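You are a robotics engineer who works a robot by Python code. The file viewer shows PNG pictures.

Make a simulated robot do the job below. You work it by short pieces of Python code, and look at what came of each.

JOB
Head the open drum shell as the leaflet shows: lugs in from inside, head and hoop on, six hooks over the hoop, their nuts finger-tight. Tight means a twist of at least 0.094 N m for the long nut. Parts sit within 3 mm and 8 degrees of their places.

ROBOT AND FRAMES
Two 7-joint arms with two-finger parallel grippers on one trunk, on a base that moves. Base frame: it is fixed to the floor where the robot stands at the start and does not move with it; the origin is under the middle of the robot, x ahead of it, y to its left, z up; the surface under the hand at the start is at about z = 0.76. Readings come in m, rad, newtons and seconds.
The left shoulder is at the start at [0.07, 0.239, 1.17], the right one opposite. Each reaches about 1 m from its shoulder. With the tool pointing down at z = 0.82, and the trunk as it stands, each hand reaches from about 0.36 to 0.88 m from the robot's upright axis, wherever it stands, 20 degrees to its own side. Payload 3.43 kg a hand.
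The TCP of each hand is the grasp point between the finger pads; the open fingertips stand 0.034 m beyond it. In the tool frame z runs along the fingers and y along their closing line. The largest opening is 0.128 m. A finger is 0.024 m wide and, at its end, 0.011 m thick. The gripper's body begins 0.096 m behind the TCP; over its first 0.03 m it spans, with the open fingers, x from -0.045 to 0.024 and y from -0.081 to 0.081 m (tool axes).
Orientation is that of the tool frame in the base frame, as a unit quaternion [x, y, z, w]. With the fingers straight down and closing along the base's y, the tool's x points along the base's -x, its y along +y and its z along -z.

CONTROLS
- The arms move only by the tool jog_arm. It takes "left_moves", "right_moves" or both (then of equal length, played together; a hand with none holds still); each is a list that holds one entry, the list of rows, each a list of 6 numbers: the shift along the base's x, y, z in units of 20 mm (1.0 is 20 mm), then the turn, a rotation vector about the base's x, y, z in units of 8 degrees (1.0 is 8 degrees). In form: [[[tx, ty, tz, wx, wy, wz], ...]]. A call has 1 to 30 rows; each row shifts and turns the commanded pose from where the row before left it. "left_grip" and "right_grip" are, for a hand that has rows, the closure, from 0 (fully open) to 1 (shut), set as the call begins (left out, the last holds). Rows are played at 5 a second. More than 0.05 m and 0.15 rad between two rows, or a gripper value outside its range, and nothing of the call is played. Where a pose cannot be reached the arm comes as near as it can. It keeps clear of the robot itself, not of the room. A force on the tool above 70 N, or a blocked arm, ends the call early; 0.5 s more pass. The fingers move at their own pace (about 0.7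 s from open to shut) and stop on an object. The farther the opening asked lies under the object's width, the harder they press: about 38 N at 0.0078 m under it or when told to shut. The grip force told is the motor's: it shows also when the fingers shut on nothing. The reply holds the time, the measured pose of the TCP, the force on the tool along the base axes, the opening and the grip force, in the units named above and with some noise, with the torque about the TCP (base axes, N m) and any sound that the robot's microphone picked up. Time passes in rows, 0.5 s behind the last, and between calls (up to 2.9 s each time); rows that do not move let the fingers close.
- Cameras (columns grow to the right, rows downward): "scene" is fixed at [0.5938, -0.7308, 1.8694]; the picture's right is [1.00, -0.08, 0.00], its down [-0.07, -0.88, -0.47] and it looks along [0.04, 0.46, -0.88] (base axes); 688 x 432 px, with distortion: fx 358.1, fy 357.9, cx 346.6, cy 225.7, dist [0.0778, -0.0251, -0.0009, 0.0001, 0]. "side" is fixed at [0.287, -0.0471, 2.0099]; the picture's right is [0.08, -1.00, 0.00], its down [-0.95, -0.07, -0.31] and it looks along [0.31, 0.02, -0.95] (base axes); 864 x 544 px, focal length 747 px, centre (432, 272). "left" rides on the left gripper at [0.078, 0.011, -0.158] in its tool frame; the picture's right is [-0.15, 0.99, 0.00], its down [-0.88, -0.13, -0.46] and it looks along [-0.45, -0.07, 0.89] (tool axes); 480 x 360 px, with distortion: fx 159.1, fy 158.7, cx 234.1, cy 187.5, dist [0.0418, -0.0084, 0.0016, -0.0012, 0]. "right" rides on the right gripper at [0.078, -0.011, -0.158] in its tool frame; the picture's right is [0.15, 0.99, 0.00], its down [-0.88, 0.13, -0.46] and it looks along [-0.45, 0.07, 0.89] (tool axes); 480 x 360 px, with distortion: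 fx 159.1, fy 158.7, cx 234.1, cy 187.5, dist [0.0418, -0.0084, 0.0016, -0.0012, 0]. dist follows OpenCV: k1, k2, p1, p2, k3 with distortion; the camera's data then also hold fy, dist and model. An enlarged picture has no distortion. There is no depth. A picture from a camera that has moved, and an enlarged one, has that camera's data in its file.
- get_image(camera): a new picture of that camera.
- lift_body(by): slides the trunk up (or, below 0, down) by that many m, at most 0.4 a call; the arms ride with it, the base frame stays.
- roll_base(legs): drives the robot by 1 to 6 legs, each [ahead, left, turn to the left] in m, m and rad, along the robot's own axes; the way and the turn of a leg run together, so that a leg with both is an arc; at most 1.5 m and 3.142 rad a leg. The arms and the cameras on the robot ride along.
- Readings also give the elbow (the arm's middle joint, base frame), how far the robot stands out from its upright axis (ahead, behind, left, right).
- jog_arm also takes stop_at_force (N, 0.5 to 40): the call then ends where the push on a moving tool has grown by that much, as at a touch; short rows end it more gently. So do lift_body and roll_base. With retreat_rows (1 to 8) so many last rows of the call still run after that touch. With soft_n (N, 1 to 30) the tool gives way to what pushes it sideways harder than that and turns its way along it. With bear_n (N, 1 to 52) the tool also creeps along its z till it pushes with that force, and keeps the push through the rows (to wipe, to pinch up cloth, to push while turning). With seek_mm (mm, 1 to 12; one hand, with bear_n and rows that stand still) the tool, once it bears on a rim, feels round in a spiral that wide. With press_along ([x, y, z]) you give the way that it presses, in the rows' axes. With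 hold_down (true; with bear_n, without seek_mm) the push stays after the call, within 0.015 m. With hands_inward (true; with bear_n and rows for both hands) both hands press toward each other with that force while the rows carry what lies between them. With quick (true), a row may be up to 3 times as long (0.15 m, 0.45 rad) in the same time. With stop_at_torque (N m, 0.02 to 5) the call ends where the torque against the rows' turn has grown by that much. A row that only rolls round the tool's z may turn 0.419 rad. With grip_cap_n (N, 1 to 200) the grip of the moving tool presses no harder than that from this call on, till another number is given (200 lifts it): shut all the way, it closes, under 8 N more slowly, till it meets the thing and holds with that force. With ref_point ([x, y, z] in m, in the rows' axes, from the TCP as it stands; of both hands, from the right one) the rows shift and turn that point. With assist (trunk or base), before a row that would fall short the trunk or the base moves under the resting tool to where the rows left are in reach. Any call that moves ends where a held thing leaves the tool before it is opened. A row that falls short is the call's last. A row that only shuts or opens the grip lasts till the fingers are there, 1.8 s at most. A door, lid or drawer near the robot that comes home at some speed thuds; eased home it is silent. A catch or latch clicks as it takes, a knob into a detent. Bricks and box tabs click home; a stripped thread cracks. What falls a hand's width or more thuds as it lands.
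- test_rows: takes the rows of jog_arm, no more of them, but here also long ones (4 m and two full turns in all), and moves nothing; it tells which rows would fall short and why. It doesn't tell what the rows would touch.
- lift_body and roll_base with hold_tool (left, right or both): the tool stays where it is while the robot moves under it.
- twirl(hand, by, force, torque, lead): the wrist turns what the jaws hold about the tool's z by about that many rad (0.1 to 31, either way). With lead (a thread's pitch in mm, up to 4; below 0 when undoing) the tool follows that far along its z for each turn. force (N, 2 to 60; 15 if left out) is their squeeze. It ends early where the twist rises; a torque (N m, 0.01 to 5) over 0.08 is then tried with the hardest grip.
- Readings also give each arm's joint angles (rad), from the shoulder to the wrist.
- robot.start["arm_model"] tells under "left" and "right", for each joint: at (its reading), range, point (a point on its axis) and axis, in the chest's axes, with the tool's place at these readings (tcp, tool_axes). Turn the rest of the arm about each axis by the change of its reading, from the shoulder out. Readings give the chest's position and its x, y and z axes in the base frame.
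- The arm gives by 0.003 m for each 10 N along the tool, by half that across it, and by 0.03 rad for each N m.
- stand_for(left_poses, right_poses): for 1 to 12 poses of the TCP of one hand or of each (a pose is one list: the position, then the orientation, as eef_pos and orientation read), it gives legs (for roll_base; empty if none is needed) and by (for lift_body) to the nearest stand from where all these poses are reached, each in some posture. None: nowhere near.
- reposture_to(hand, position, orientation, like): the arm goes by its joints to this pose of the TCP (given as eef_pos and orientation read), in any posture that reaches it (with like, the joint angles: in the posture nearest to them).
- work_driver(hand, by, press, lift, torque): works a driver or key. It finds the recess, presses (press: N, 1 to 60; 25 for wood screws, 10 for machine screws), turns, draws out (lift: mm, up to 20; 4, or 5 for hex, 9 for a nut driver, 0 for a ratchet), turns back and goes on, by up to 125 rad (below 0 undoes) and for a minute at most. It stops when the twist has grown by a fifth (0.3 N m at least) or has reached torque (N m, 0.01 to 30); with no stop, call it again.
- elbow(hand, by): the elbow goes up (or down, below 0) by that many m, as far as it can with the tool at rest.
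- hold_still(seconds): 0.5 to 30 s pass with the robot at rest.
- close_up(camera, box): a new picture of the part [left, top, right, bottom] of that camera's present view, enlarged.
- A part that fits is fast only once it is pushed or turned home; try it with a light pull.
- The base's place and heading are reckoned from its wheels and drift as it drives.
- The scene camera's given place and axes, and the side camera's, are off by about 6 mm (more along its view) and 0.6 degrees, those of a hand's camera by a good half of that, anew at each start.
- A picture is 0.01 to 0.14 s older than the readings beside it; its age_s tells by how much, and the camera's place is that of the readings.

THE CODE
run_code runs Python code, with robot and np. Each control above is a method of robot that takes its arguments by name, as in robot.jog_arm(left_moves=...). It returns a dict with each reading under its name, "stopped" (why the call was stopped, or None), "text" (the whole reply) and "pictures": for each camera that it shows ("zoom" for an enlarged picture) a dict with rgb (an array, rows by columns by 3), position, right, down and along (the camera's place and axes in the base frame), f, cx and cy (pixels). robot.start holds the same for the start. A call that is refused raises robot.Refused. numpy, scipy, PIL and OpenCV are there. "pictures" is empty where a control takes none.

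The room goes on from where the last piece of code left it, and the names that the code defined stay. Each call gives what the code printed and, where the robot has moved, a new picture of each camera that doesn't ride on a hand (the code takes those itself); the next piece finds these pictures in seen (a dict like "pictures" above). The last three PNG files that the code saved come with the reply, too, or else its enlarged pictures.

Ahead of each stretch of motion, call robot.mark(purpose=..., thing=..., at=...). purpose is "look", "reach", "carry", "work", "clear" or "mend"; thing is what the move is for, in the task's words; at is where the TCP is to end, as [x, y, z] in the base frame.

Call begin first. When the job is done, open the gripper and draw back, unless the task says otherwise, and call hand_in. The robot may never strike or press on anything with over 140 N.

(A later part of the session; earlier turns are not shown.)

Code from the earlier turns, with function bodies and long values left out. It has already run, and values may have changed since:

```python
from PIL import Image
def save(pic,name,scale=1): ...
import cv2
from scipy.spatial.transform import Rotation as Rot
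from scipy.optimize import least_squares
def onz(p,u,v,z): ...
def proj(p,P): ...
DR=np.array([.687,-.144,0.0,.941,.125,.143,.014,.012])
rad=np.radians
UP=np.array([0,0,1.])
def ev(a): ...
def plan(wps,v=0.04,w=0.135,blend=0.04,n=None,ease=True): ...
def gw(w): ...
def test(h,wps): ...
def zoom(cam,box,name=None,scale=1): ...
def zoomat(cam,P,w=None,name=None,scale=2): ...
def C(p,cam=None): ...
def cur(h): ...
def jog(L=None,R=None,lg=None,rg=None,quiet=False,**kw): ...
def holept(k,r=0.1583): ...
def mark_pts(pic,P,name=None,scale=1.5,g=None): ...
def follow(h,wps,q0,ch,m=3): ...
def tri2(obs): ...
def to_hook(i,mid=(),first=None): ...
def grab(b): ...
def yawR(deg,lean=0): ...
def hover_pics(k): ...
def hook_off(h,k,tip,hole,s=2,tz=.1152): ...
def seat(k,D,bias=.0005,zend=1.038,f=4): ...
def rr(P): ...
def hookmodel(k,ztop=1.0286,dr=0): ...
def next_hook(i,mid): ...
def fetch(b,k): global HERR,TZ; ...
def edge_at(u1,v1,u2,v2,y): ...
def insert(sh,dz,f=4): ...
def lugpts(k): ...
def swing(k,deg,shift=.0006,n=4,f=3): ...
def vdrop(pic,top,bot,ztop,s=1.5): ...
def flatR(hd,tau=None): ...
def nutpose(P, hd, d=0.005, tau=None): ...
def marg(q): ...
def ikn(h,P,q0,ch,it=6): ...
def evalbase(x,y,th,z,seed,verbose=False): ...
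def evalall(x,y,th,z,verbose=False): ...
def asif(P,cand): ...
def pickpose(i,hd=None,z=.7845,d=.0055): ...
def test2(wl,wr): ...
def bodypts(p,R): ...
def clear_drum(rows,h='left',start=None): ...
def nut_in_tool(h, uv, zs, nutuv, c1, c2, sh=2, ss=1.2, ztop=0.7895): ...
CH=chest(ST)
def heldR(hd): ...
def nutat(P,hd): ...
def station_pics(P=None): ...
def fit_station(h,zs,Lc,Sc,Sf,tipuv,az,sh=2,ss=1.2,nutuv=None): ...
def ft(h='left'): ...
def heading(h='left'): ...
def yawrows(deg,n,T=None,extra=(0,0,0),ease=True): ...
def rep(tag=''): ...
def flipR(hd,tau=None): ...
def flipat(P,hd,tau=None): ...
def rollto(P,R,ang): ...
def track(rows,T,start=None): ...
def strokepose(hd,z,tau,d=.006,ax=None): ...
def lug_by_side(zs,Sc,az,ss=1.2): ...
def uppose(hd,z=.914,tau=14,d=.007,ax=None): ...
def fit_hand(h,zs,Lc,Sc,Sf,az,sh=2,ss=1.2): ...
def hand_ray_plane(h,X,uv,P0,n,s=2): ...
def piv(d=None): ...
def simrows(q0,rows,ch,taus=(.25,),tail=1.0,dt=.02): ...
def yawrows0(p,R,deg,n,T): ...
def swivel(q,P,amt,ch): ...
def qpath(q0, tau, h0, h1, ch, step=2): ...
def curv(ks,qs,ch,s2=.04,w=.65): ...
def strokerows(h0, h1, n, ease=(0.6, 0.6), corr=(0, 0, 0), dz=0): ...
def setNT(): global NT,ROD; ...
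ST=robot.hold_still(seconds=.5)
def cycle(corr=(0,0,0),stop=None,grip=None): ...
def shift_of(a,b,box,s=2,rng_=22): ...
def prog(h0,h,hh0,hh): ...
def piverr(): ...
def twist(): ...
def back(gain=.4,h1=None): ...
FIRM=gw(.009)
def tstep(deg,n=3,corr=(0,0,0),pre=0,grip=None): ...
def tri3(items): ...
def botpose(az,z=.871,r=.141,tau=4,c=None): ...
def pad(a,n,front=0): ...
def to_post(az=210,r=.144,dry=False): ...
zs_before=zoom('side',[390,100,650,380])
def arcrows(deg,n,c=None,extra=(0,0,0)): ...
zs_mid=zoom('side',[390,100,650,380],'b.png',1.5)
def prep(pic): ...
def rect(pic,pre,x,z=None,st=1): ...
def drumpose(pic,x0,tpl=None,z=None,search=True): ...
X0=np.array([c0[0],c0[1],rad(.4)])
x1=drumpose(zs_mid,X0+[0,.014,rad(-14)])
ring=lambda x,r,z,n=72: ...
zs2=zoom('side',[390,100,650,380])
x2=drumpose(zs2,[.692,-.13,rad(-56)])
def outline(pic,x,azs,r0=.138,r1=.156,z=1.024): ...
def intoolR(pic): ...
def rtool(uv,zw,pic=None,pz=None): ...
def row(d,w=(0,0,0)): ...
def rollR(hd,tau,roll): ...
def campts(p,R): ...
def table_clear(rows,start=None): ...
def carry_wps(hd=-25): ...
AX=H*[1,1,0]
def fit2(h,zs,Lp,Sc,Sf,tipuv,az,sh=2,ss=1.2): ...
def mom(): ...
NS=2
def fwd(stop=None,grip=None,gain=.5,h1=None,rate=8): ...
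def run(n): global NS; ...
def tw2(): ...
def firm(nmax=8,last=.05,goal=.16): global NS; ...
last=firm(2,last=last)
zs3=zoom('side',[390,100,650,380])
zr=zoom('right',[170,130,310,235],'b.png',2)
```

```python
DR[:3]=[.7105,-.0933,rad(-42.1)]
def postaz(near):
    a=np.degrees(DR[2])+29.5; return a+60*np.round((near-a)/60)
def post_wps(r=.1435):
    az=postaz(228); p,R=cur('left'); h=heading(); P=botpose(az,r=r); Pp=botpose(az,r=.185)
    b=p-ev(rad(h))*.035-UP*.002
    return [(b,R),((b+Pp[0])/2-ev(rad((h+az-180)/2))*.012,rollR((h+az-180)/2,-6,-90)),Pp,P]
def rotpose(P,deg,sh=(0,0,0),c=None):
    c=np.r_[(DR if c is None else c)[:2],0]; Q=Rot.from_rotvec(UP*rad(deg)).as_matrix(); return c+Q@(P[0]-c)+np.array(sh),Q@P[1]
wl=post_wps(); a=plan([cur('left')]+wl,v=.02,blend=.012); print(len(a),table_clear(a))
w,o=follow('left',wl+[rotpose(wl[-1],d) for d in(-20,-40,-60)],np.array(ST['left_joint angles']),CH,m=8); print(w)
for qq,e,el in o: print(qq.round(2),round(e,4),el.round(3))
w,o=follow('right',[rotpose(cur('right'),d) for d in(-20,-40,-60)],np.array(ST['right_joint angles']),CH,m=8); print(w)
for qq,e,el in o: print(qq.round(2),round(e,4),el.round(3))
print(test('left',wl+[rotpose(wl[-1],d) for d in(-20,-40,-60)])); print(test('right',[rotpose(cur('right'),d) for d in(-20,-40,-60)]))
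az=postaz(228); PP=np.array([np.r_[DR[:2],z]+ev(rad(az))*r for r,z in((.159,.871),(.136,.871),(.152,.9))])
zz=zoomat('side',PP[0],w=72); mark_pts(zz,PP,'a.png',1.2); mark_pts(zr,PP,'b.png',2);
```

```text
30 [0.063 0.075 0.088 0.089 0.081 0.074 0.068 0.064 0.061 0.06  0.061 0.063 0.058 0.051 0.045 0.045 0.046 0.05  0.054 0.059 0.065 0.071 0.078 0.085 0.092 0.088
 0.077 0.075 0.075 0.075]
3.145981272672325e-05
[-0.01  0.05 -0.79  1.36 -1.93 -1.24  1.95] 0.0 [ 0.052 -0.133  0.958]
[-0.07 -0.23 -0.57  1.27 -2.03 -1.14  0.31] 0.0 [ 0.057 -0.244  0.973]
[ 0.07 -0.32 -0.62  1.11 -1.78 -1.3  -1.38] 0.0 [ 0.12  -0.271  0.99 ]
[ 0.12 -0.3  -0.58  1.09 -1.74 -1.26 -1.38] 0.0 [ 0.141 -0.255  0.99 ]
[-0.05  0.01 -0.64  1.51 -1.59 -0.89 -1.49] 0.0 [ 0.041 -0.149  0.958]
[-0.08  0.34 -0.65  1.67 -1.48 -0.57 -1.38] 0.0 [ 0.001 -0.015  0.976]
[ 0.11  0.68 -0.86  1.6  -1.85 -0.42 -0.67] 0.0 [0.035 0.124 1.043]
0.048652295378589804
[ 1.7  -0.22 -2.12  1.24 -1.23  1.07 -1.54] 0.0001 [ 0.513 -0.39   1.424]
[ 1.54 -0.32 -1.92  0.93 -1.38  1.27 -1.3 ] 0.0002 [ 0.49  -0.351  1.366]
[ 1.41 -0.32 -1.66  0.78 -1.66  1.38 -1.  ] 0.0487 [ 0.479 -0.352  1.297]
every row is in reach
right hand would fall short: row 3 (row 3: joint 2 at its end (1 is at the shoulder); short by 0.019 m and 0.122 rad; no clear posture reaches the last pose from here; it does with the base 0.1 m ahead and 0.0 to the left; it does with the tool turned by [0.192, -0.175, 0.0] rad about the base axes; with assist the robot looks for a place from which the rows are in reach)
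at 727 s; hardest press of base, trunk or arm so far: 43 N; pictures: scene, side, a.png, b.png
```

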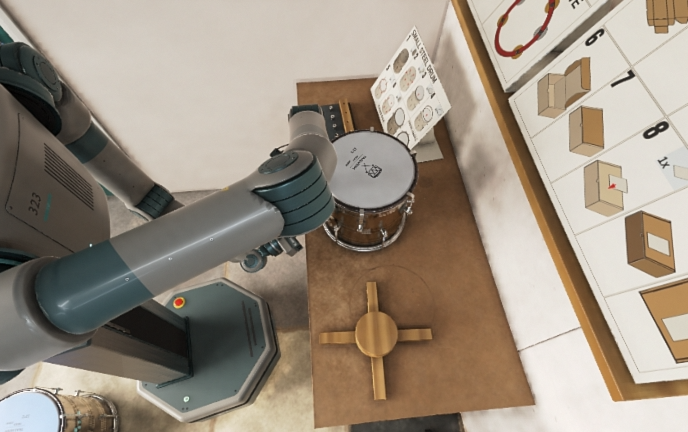

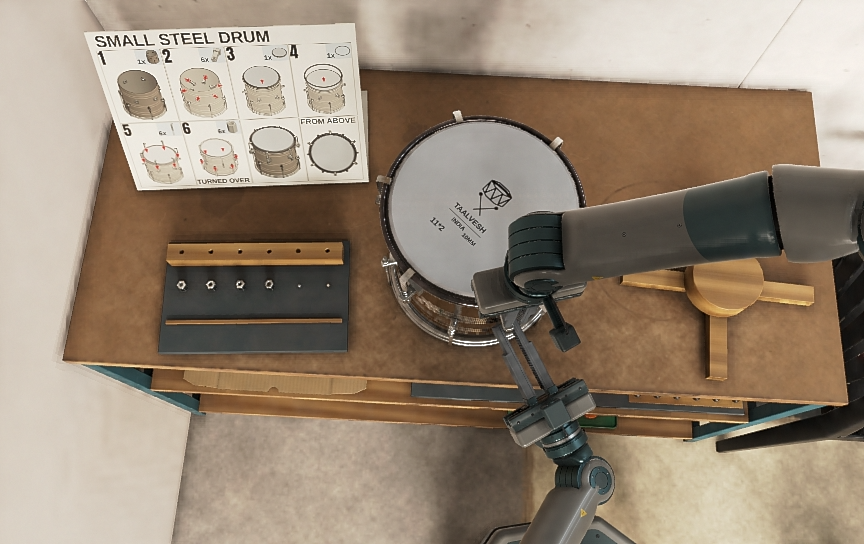

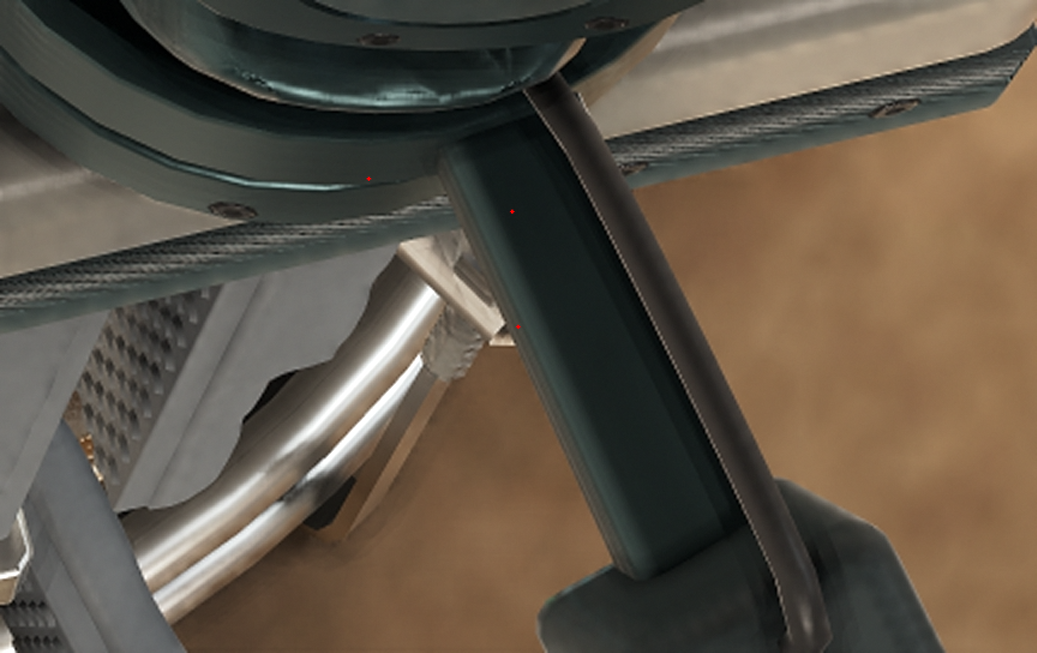

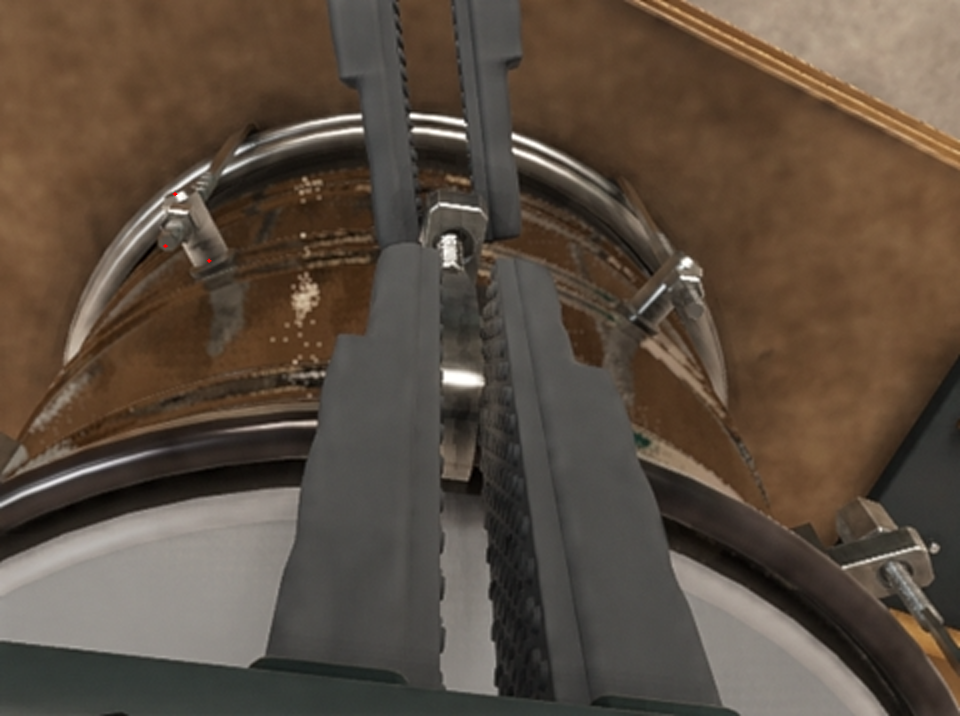

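```python
def both_rows(deg,sh,n,L=None):
    u=np.ones(n); u[0]=u[-1]=.5; u=np.r_[0,np.cumsum(u)/u.sum()]; o=[]
    for P in(L or cur('left'),cur('right')):
        ps=np.array([rotpose(P,deg*s,np.array(sh)*s)[0] for s in u]); o.append(np.c_[np.diff(ps,axis=0)/.02,np.zeros((n,2)),np.diff(u)*deg/8])
    return o
for deg,sh in((-46,(-.004,-.015,0)),(-50,(-.004,-.015,0)),(-54,(-.004,-.015,0)),(-54,(-.015,-.02,0)),(-58,(-.02,-.03,0))):
    a,b=both_rows(deg,sh,12,wl[-1]); print(deg,sh,robot.test_rows(right_moves=[b.tolist()])['text'][:170])
```

```text
-46 (-0.004, -0.015, 0) every row is in reach
-50 (-0.004, -0.015, 0) every row is in reach
-54 (-0.004, -0.015, 0) every row is in reach
-54 (-0.015, -0.02, 0) every row is in reach
-58 (-0.02, -0.03, 0) every row is in reach
at 727 s; hardest press of base, trunk or arm so far: 43 N; pictures: scene, side
```

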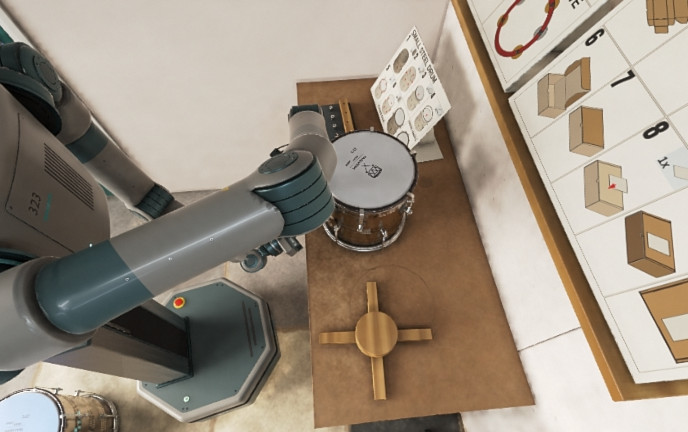

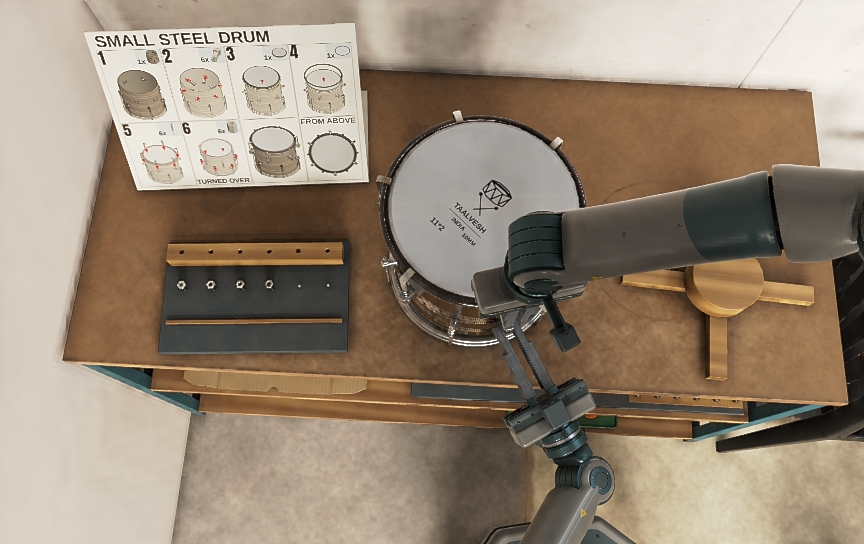

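```python
for sh in((-.015,-.005,0),(-.015,-.012,0),(-.022,-.008,0),(-.022,-.016,0)):
    a,b=both_rows(-60,sh,12,wl[-1]); print(sh,'R:',robot.test_rows(right_moves=[b.tolist()])['text'][:130])
    S=lambda P:(P[0]+np.array(sh),P[1])
    print('    L post:',test('left',[S(P) for P in wl])[:130]); print('    L stroke:',test('left',[S(flipat(AX+UP*.93,rad(h))) for h in(30,53)])[:130])
```

```text
(-0.015, -0.005, 0) R: right hand would fall short: row 11, 12 (row 11: joint 2 at its end (1 is at the shoulder); short by 0.004 m and 0.017 rad; no cle
    L post: every row is in reach
    L stroke: every row is in reach
(-0.015, -0.012, 0) R: right hand would fall short: row 12 (row 12: joint 2 at its end (1 is at the shoulder); short by 0.003 m and 0.017 rad; the last p
    L post: every row is in reach
    L stroke: every row is in reach
(-0.022, -0.008, 0) R: right hand would fall short: row 12 (row 12: joint 2 at its end (1 is at the shoulder); short by 0.005 m and 0.035 rad; the last p
    L post: every row is in reach
    L stroke: every row is in reach
(-0.022, -0.016, 0) R: every row is in reach
    L post: every row is in reach
    L stroke: every row is in reach
at 727 s; hardest press of base, trunk or arm so far: 43 N; pictures: scene, side
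```

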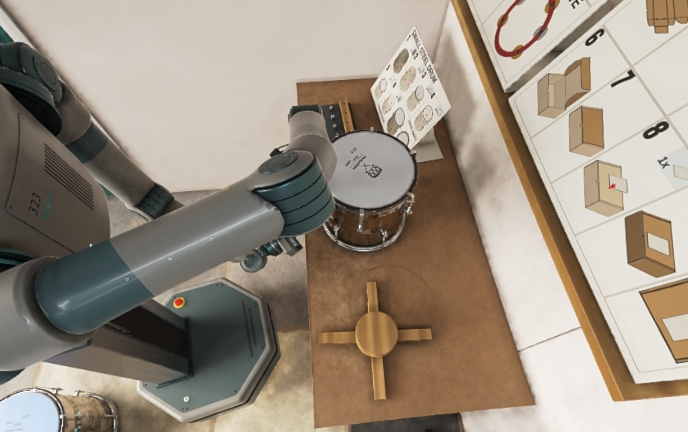

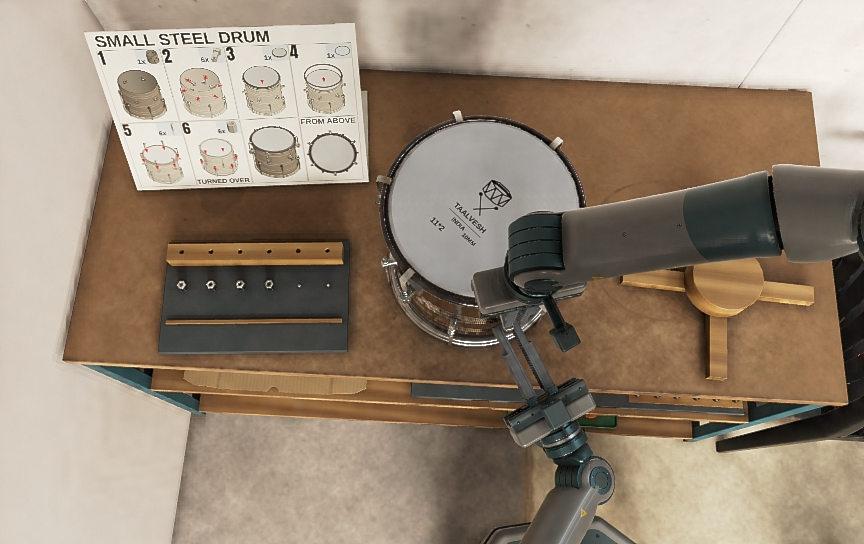

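```python
SH=(-.018,-.023,0); S=lambda P:(P[0]+np.array(SH),P[1])
a,b=both_rows(-60,SH,12,wl[-1]); print('R:',robot.test_rows(right_moves=[b.tolist()])['text'][:130])
print('L post:',test('left',[S(P) for P in wl])[:230]); print('L stroke:',test('left',[S(flipat(AX+UP*.93,rad(h))) for h in(30,53)])[:230])
wl=post_wps(); a=plan([cur('left')]+wl,v=.02,w=.145,blend=.012); print(len(a))
robot.mark(purpose='reach',thing='drum shell',at=wl[-1][0].tolist())
jog(L=pad(a,len(a)+1,1),lg=gw(.03))
zl=zoom('left',[190,140,290,215],'a.png',2)
zr=zoom('right',[170,130,310,235],'b.png',2)
zz=zoomat('side',AX+UP*.93,w=100,name='c.png',scale=1.2)
```

```text
R: every row is in reach
L post: every row is in reach
L stroke: every row is in reach
28
left [ 0.5907 -0.227   0.8742] F [0.3, 0.4, 0.0] T [-0.01, 0.02, 0.01] w 0.0298 0.0 q [ 0.36 -0.09 -1.16  1.12 -1.17 -1.66 -1.35]
t 733.9 stop None ["left joints allow a turn about the tool's z of: [1.745, -0.873]", 'hardest press of base, trunk or arm so far: 43 N', 'stops so far: 1']
at 734 s; hardest press of base, trunk or arm so far: 43 N; pictures: scene, side, a.png, b.png, c.png
```

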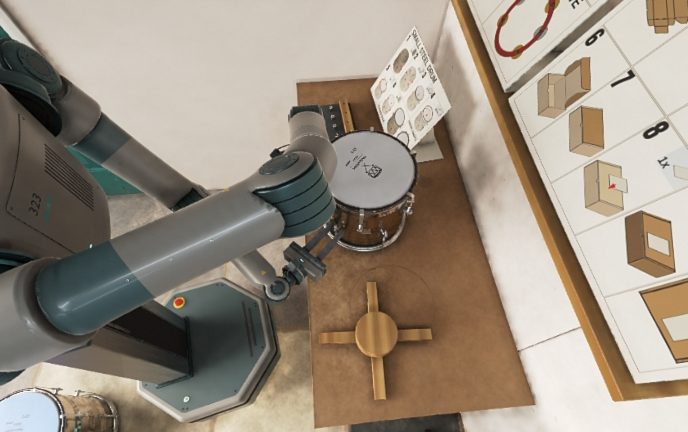

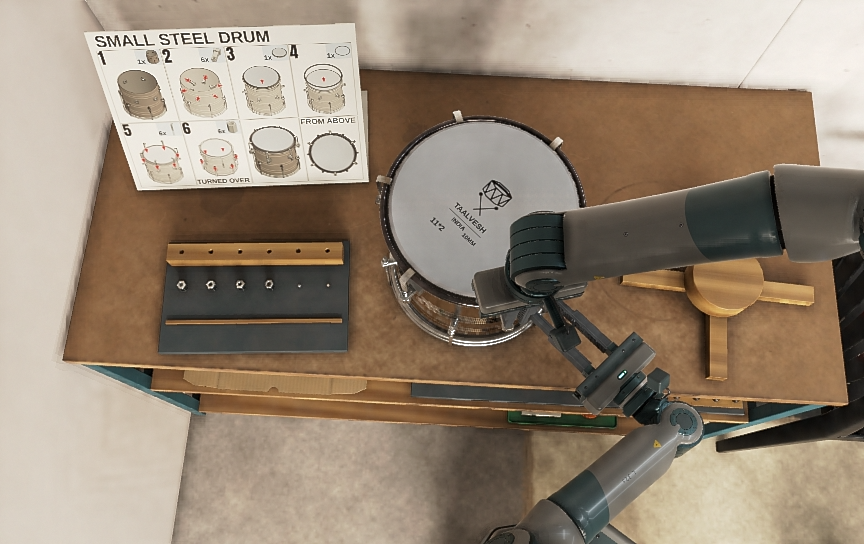

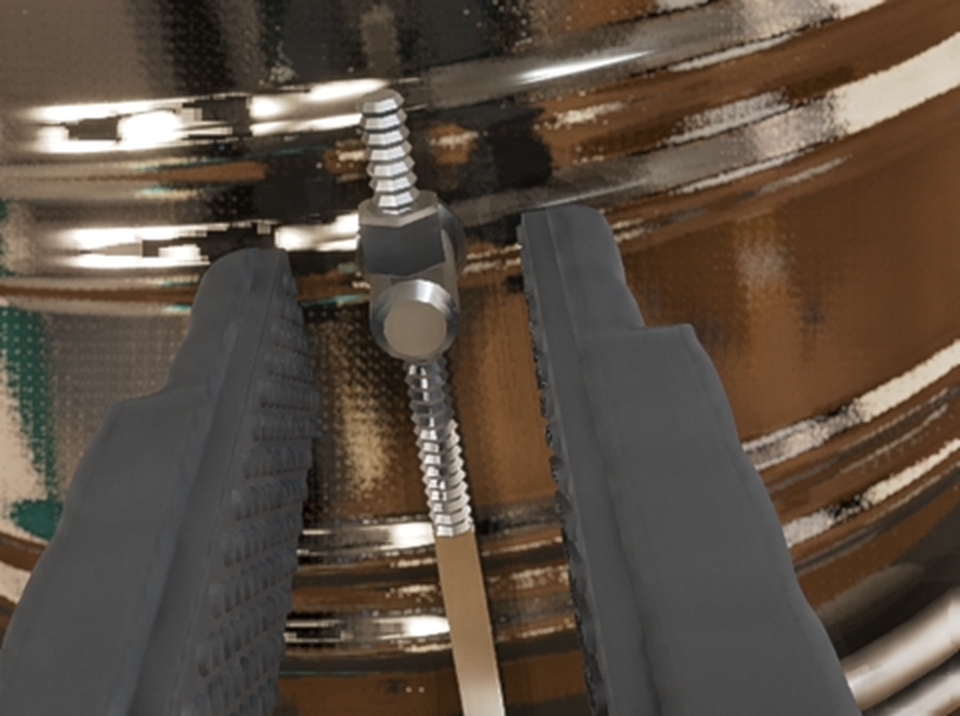

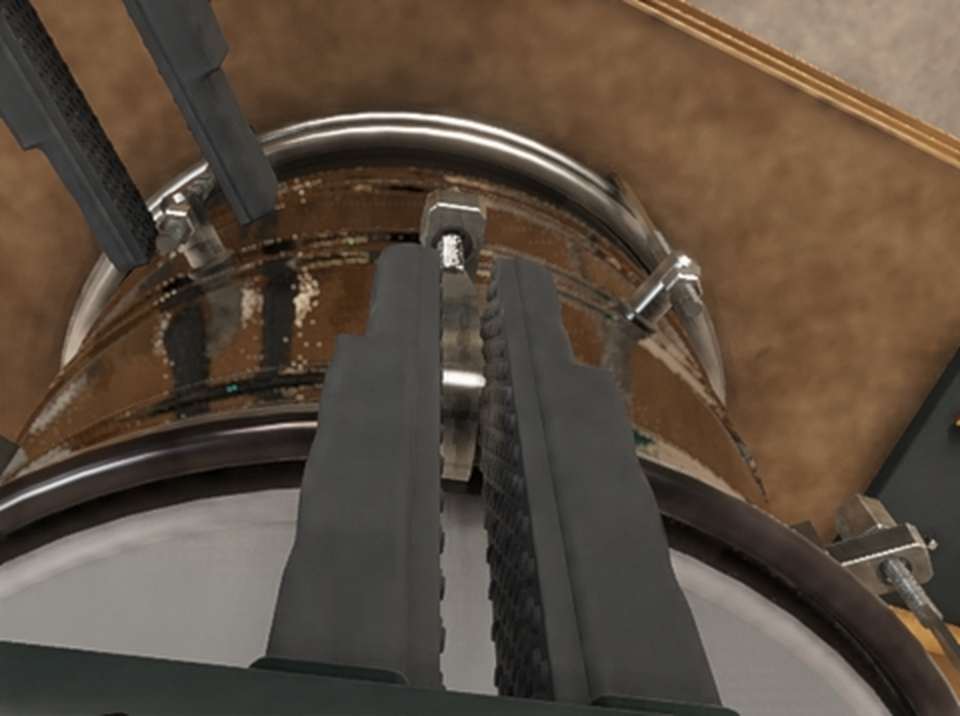

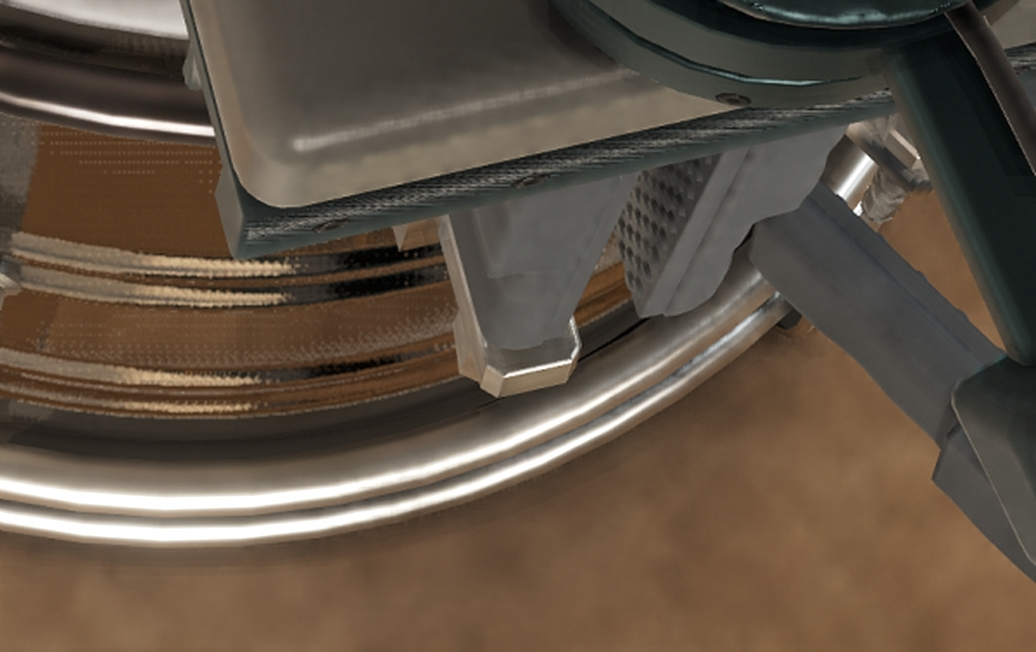

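```python
a,b=both_rows(-60,SH,14)
print(robot.test_rows(left_moves=[a.tolist()],right_moves=[b.tolist()])['text'][:200])
jog(L=np.zeros((1,6)),lg=1.0); print(ST['right_ft_force'])
robot.mark(purpose='work',thing='drum shell',at=(cur('left')[0]+a[:,:3].sum(0)*.02).tolist())
jog(a,b,stop_at_force=20); print(heading())
zs3=zoom('side',[390,100,650,380]); x3=drumpose(zs3,[.693,-.114,rad(-101)])
mark_pts(zs3,np.r_[ring(x3,.1445,1.024),ring(x3,.1583,.9457,6),ring(x3,.15,1.029,6)],'c.png')
zl=zoom('left',[190,140,290,215],'a.png',2)
zr=zoom('right',[170,130,310,235],'b.png',2)
```

```text
every row is in reach
left [ 0.591  -0.2274  0.8742] F [1.2, -0.3, 0.4] T [-0.04, 0.01, 0.2] w 0.0109 37.8 q [ 0.36 -0.1  -1.16  1.11 -1.17 -1.67 -1.35]
t 735.0 stop None ["left joints allow a turn about the tool's z of: [1.745, -1.047]", 'hardest press of base, trunk or arm so far: 43 N', 'stops so far: 1']
[-0.5, 2.0, -0.2]
left [ 0.5189 -0.0888  0.8729] F [0.7, -0.5, -0.3] T [-0.01, 0.02, -0.03] w 0.0 29.1 q [ 0.42  0.76 -1.48  1.7  -1.37 -0.88 -0.95]
right [ 0.5648 -0.0135  1.037 ] F [1.9, 6.4, 1.5] T [-0.09, 0.34, 0.2] w 0.009 37.4 q [ 1.59 -0.39 -2.05  0.85 -1.22  1.22 -1.09]
t 742.3 stop stopped in row 14 (left hand): the held thing left the tool; the commanded pose is now the measured one ["left joints allow a turn about the tool's z of: [2.094, -4.014]", "right joints allow a turn about the tool's z of: [4.014, -1.92]", 'hardest press of base, trunk or arm so far: 43 N', 'stops so far: 1', 'stopped in row 14 (left hand): the held thing left the tool; the commanded pose is now the measured one']
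-8.841091563437079
drum [ 0.7197 -0.0754] deg -85.73 corr 0.90
at 742 s; hardest press of base, trunk or arm so far: 43 N; pictures: scene, side, c.png, a.png, b.png
```

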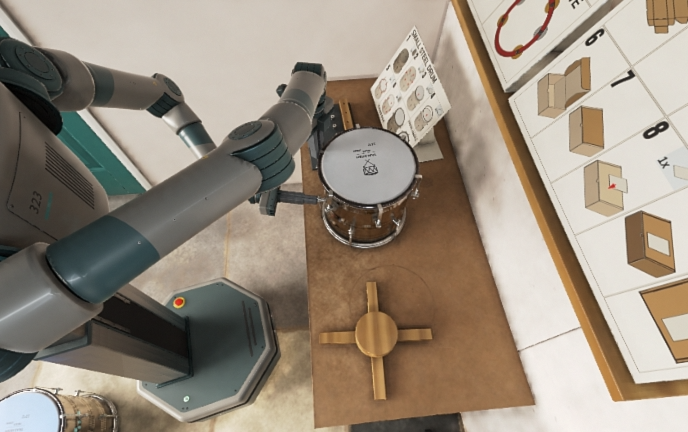

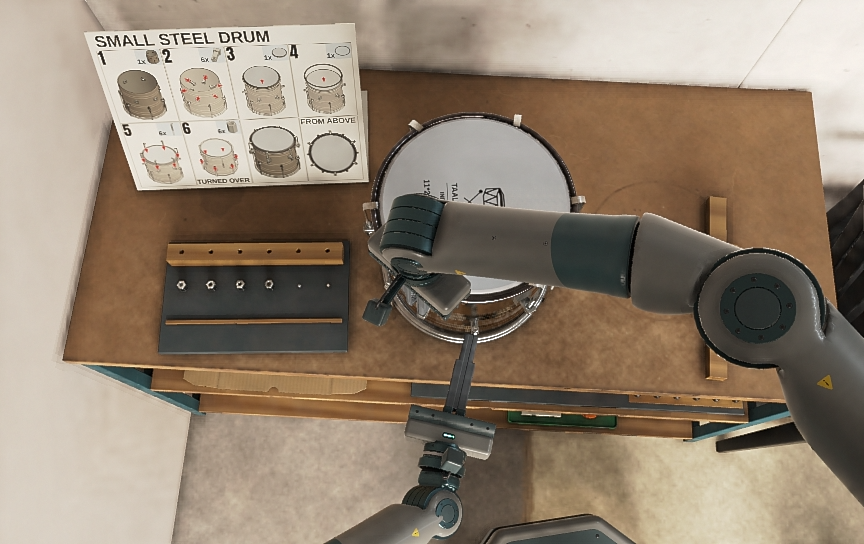

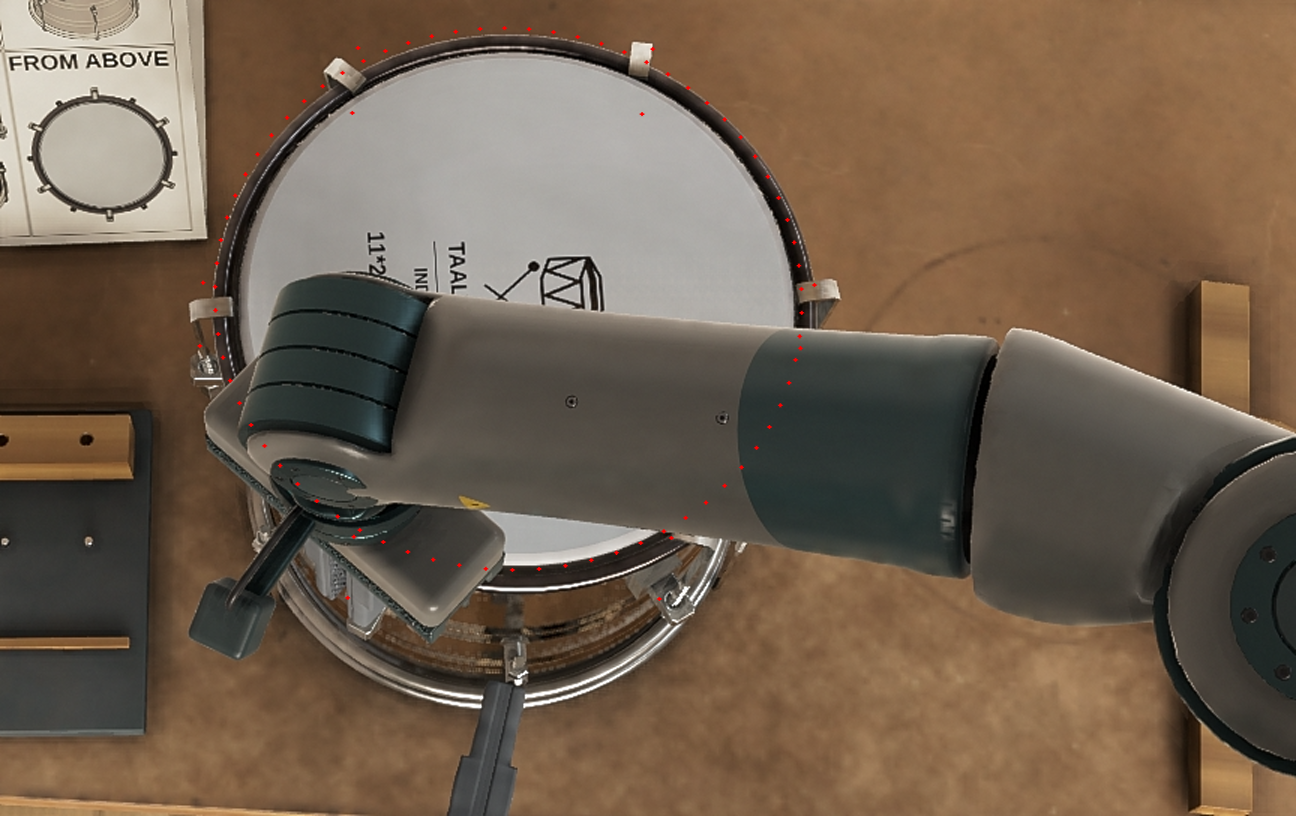

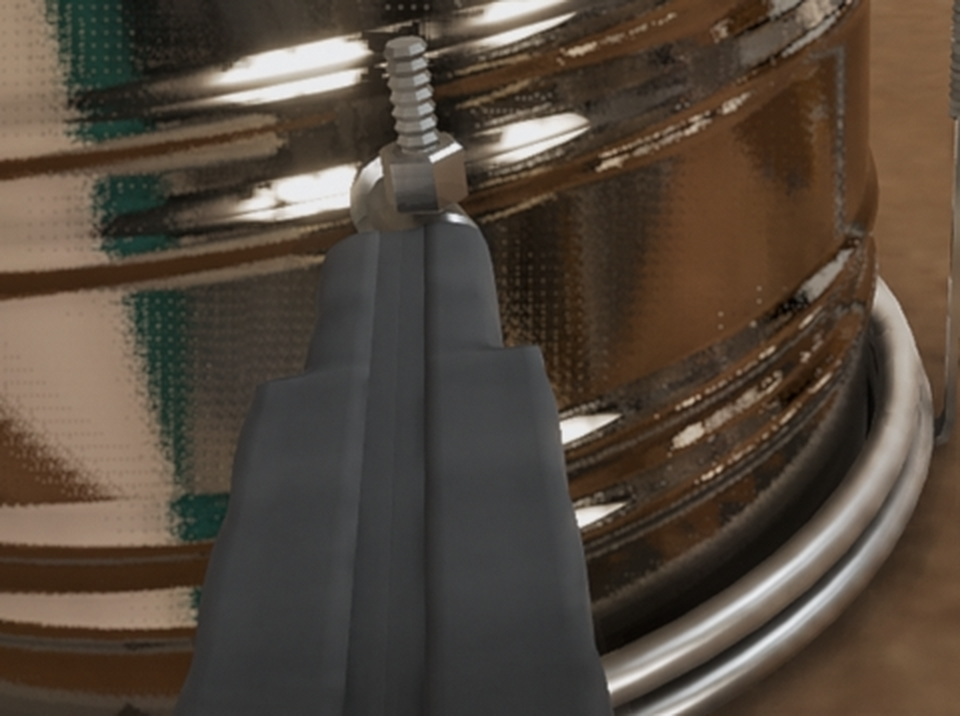

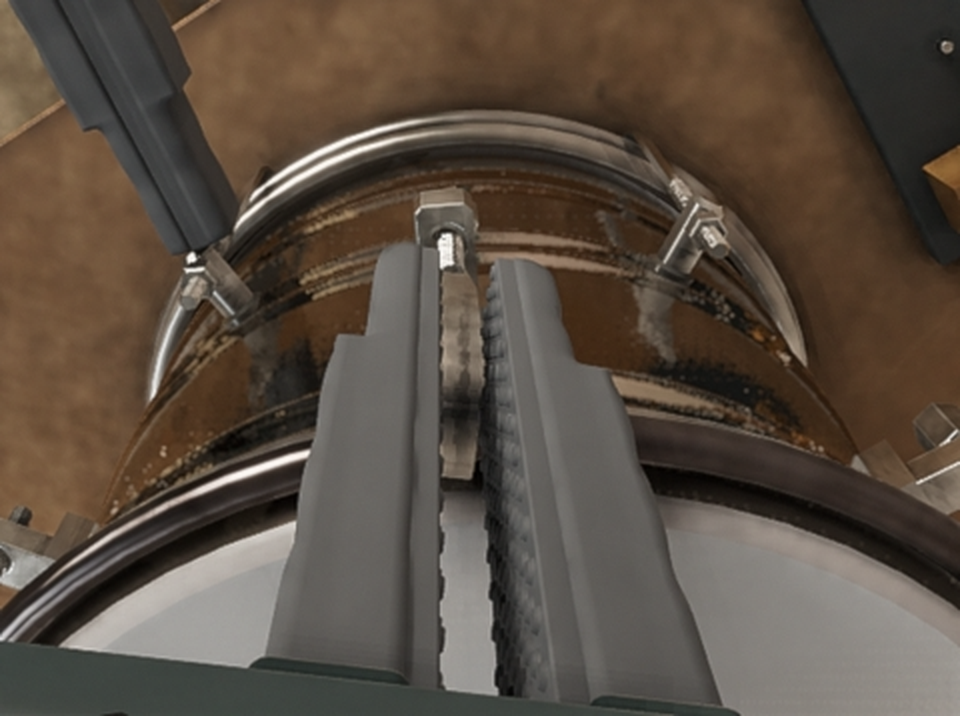

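```python
def outline(pic,x,azs,r0=.138,r1=.156,z=1.024):
    g=np.asarray(pic['rgb']).astype(np.float32); g=(g[...,0]-g[...,2])/(g[...,0]+20); out=[]
    rs=np.arange(r0,r1,.0001)
    for a in azs:
        P=np.array([x[0],x[1],z])+np.outer(rs,ev(rad(a))); uv=(proj(C(pic),P)-.5).astype(np.float32)
        pr=cv2.remap(g,uv[None,:,0],uv[None,:,1],cv2.INTER_LINEAR); d=np.gradient(cv2.GaussianBlur(pr,(0,0),5)[0])
        if d.max()>.006: out.append(P[np.argmax(d)])
    return np.array(out)
def hoopfit(pic,x,a0=-80,a1=80,Rh=None):
    O=outline(pic,x,[a for a in range(a0,a1+1,2) if abs((a-np.degrees(x[2])+30)%60-30)>6])
    f=lambda c:np.hypot(O[:,0]-c[0],O[:,1]-c[1])-(Rh or c[2])
    s=least_squares(f,[x[0],x[1],.146],loss='cauchy',f_scale=.0004,x_scale=1e-3); print('hoop',s.x.round(4),len(O),'rms',np.median(abs(s.fun)).round(5)); return s.x
for pic,x in((zs_before,X0),(zs_mid,x1),(zs2,x2),(zs3,x3)): print(x[:2].round(4),end=' '); hf=hoopfit(pic,x)
for uv in((641,58),(343,75),(820,291),(210,308)):
    P=onz(C(zs3),uv[0]/1.5,uv[1]/1.5,1.029)-np.r_[hf[:2],0]; print(np.hypot(*P[:2]).round(4),(np.degrees(np.arctan2(P[1],P[0]))+120)%60-120)
z5=zoomat('side',[.586,-.168,.9457],w=72,name='a.png',scale=1.2)
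z4=zoomat('side',[.573,-.01,.9457],w=72,name='b.png',scale=1.2)
print('leaflet corner',onz(C(zs3),207/1.5,238/1.5,.765))
print('right yaw',np.degrees(np.arctan2(-cur('right')[1][1,0],-cur('right')[1][0,0])))
zc=zoomat('scene',np.array([.72,-.06,.92]),w=160,name='c.png',scale=1.8)
```

```text
[ 0.69   -0.1458] hoop [ 0.6892 -0.1436  0.1467] 63 rms 0.00021
[ 0.6904 -0.1283] hoop [ 0.6877 -0.1276  0.1485] 63 rms 0.00014
[ 0.7118 -0.0907] hoop [ 0.7095 -0.0919  0.147 ] 64 rms 0.0002
[ 0.7197 -0.0754] hoop [ 0.7128 -0.0789  0.1483] 68 rms 0.00013
0.1475 -82.22940100426165
0.1486 -80.59764427136466
0.1495 -84.19116659522129
0.1494 -83.31736826216303
leaflet corner [0.8515 0.1077 0.765 ]
right yaw -37.54076070257919
at 742 s; hardest press of base, trunk or arm so far: 43 N; pictures: a.png, b.png, c.png
```

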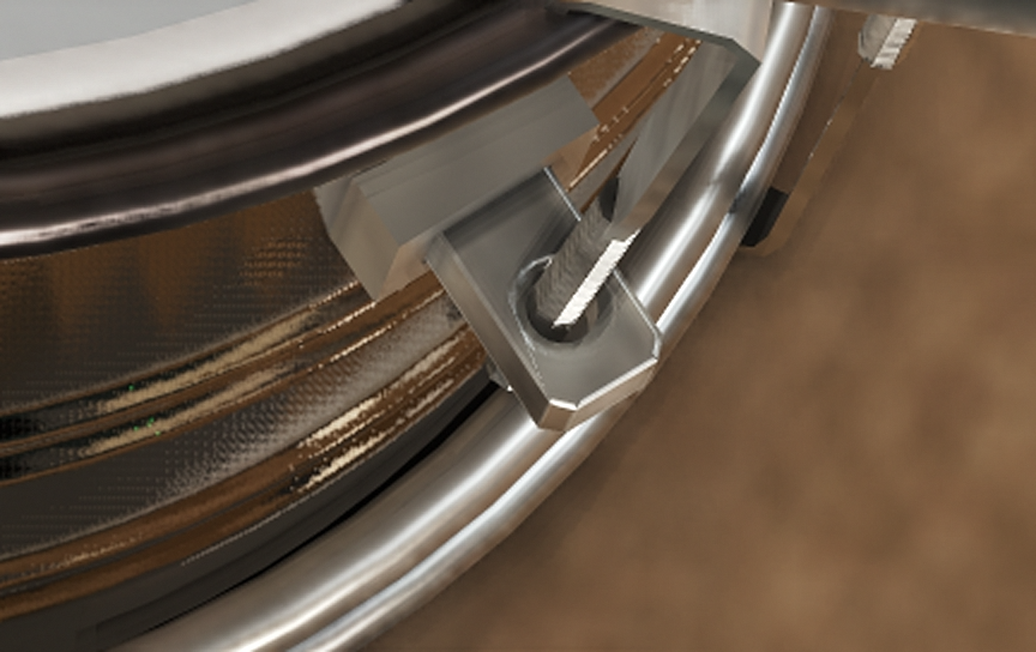

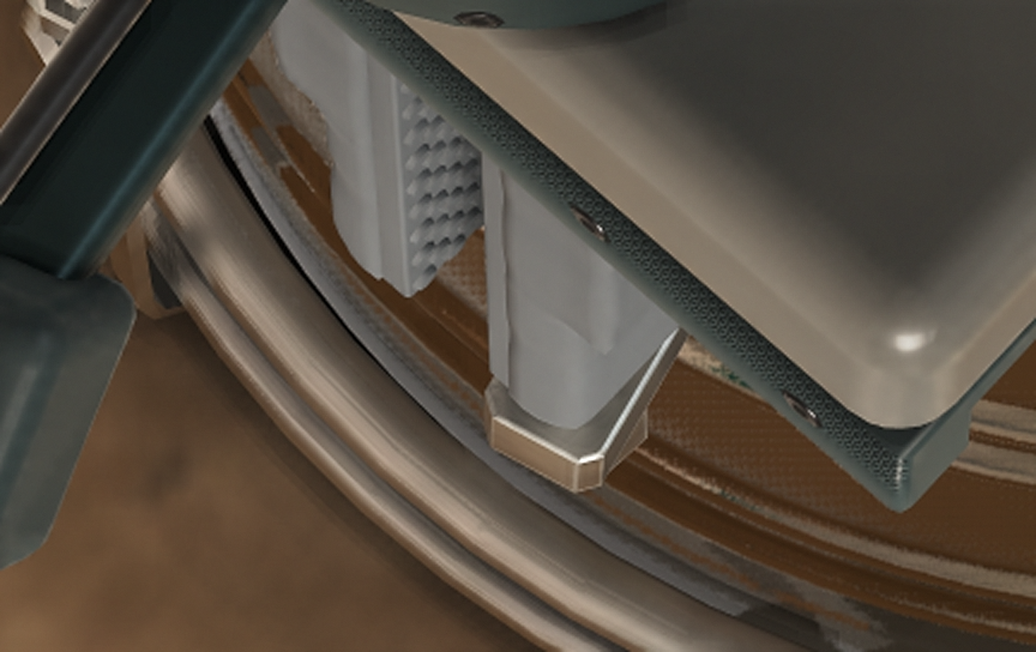

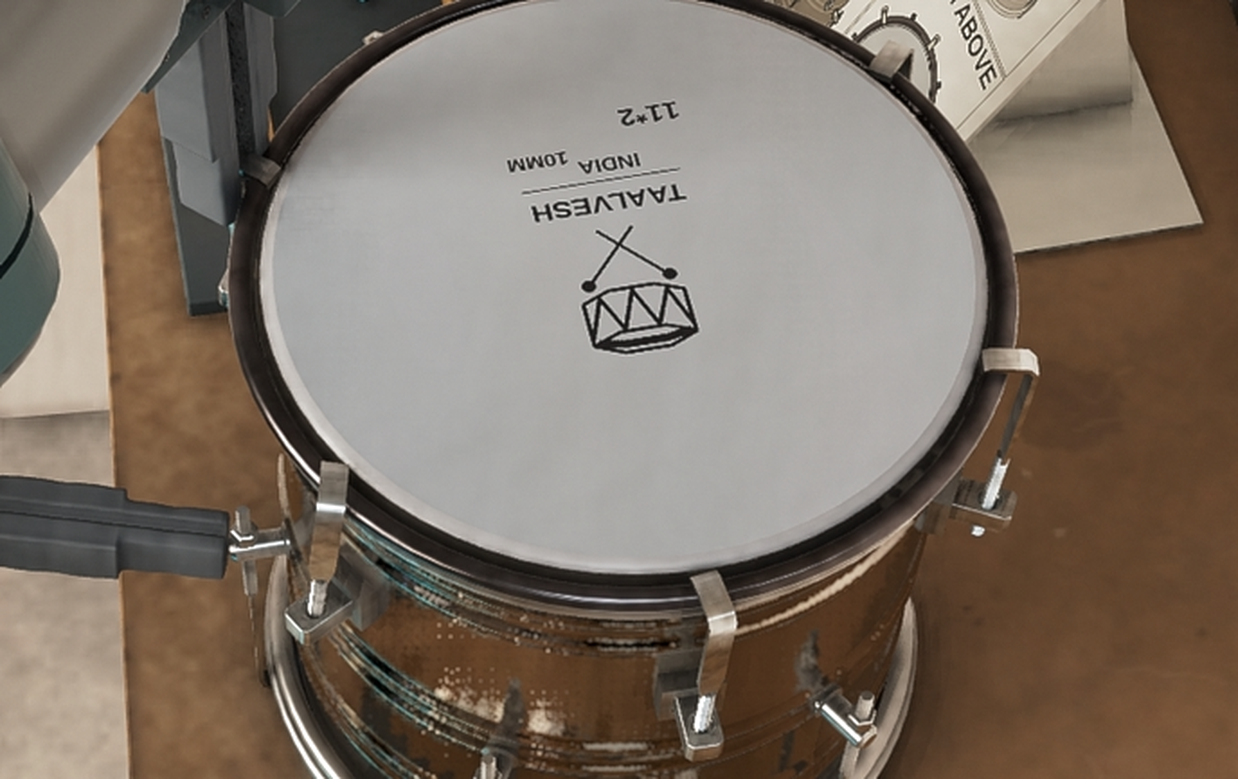

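```python
def tile(pics,name,cols=3,size=(520,330)):
    ims=[cv2.resize(np.asarray(p['rgb'] if isinstance(p,dict) else p).astype(np.uint8),size,interpolation=cv2.INTER_AREA) for p in pics]
    while len(ims)%cols: ims.append(np.zeros_like(ims[0]))
    Image.fromarray(np.vstack([np.hstack(ims[i:i+cols]) for i in range(0,len(ims),cols)])).save(name)
DR[:3]=[.7135,-.080,rad(-84.5)]
cen=np.r_[DR[:2],0]
def azr(P): d=P-cen; return round(float(np.hypot(d[0],d[1])),4),round(float(np.degrees(np.arctan2(d[1],d[0]))%360),1)
H5=lug_by_side(z5,[(577,408),(657,357)],rad(215)); H4=lug_by_side(z4,[(494,418),(580,461)],rad(155)); print(azr(H5),azr(H4))
for nm,uv in(('5',(316,612)),('0',(703,728)),('1',(990,503))): print(nm,azr(onz(C(zc),uv[0]/1.8,uv[1]/1.8,.9457)))
zk=[zoomat('scene',holept(k)+UP*.04,w=60) for k in(5,0,1)]
save(zk[0],'a.png',1.5)
zsd=[zoomat('side',np.r_[DR[:2],1.0]+ev(DR[2]+k*np.pi/3)*.15,w=100) for k in range(6)]
tile(zsd,'b.png'); save(zsd[5],'c.png',1.2)
print(ST['text'])
```

```text
hole [ 0.5888 -0.1727  0.9457] edge dir -52.9
hole [ 0.57   -0.017   0.9457] edge dir -112.7
(0.1554, 216.6) (0.1567, 156.3)
5 (0.1563, 217.0)
0 (0.1566, 276.3)
1 (0.1556, 335.7)
clock: 742.3
left_eef_pos: [0.5189, -0.0888, 0.8729]
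left_orientation: [0.733, -0.055, 0.676, 0.054]
left_ft_force: [0.7, -0.5, -0.3]
left_ft_torque: [-0.01, 0.02, -0.03]
left_gripper_width: 0.0
left_gripper_force: 29.1
left_joint angles: [0.424, 0.759, -1.477, 1.7, -1.368, -0.881, -0.949]
left_elbow: [0.1064, 0.1595, 1.0834]
right_eef_pos: [0.5648, -0.0135, 1.037]
right_orientation: [0.322, 0.947, 0.002, -0.001]
right_ft_force: [1.9, 6.4, 1.5]
right_ft_torque: [-0.09, 0.34, 0.2]
right_gripper_width: 0.009
right_gripper_force: 37.4
right_joint angles: [1.592, -0.389, -2.049, 0.848, -1.223, 1.218, -1.087]
right_elbow: [0.4762, -0.3306, 1.3812]
left joints allow a turn about the tool's z of: [2.094, -4.014]
right joints allow a turn about the tool's z of: [4.014, -1.92]
trunk travel left (down, up): [-0.868, 0.072]
robot x, y, heading: [0.0201, -0.3833, 0.224]
stands out: [0.679, 0.299, 0.59, 0.314]
chest position: [0.025, -0.3775, 1.3868]
chest axes: [[0.9748, 0.2231, -0.0044], [-0.2232, 0.9748, -0.0029], [0.0036, 0.0038, 1.0]]
hardest press of base, trunk or arm so far: 43 N
stops so far: 1
stopped in row 14 (left hand): the held thing left the tool; the commanded pose is now the measured one
at 742 s; hardest press of base, trunk or arm so far: 43 N; pictures: a.png, b.png, c.png
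```

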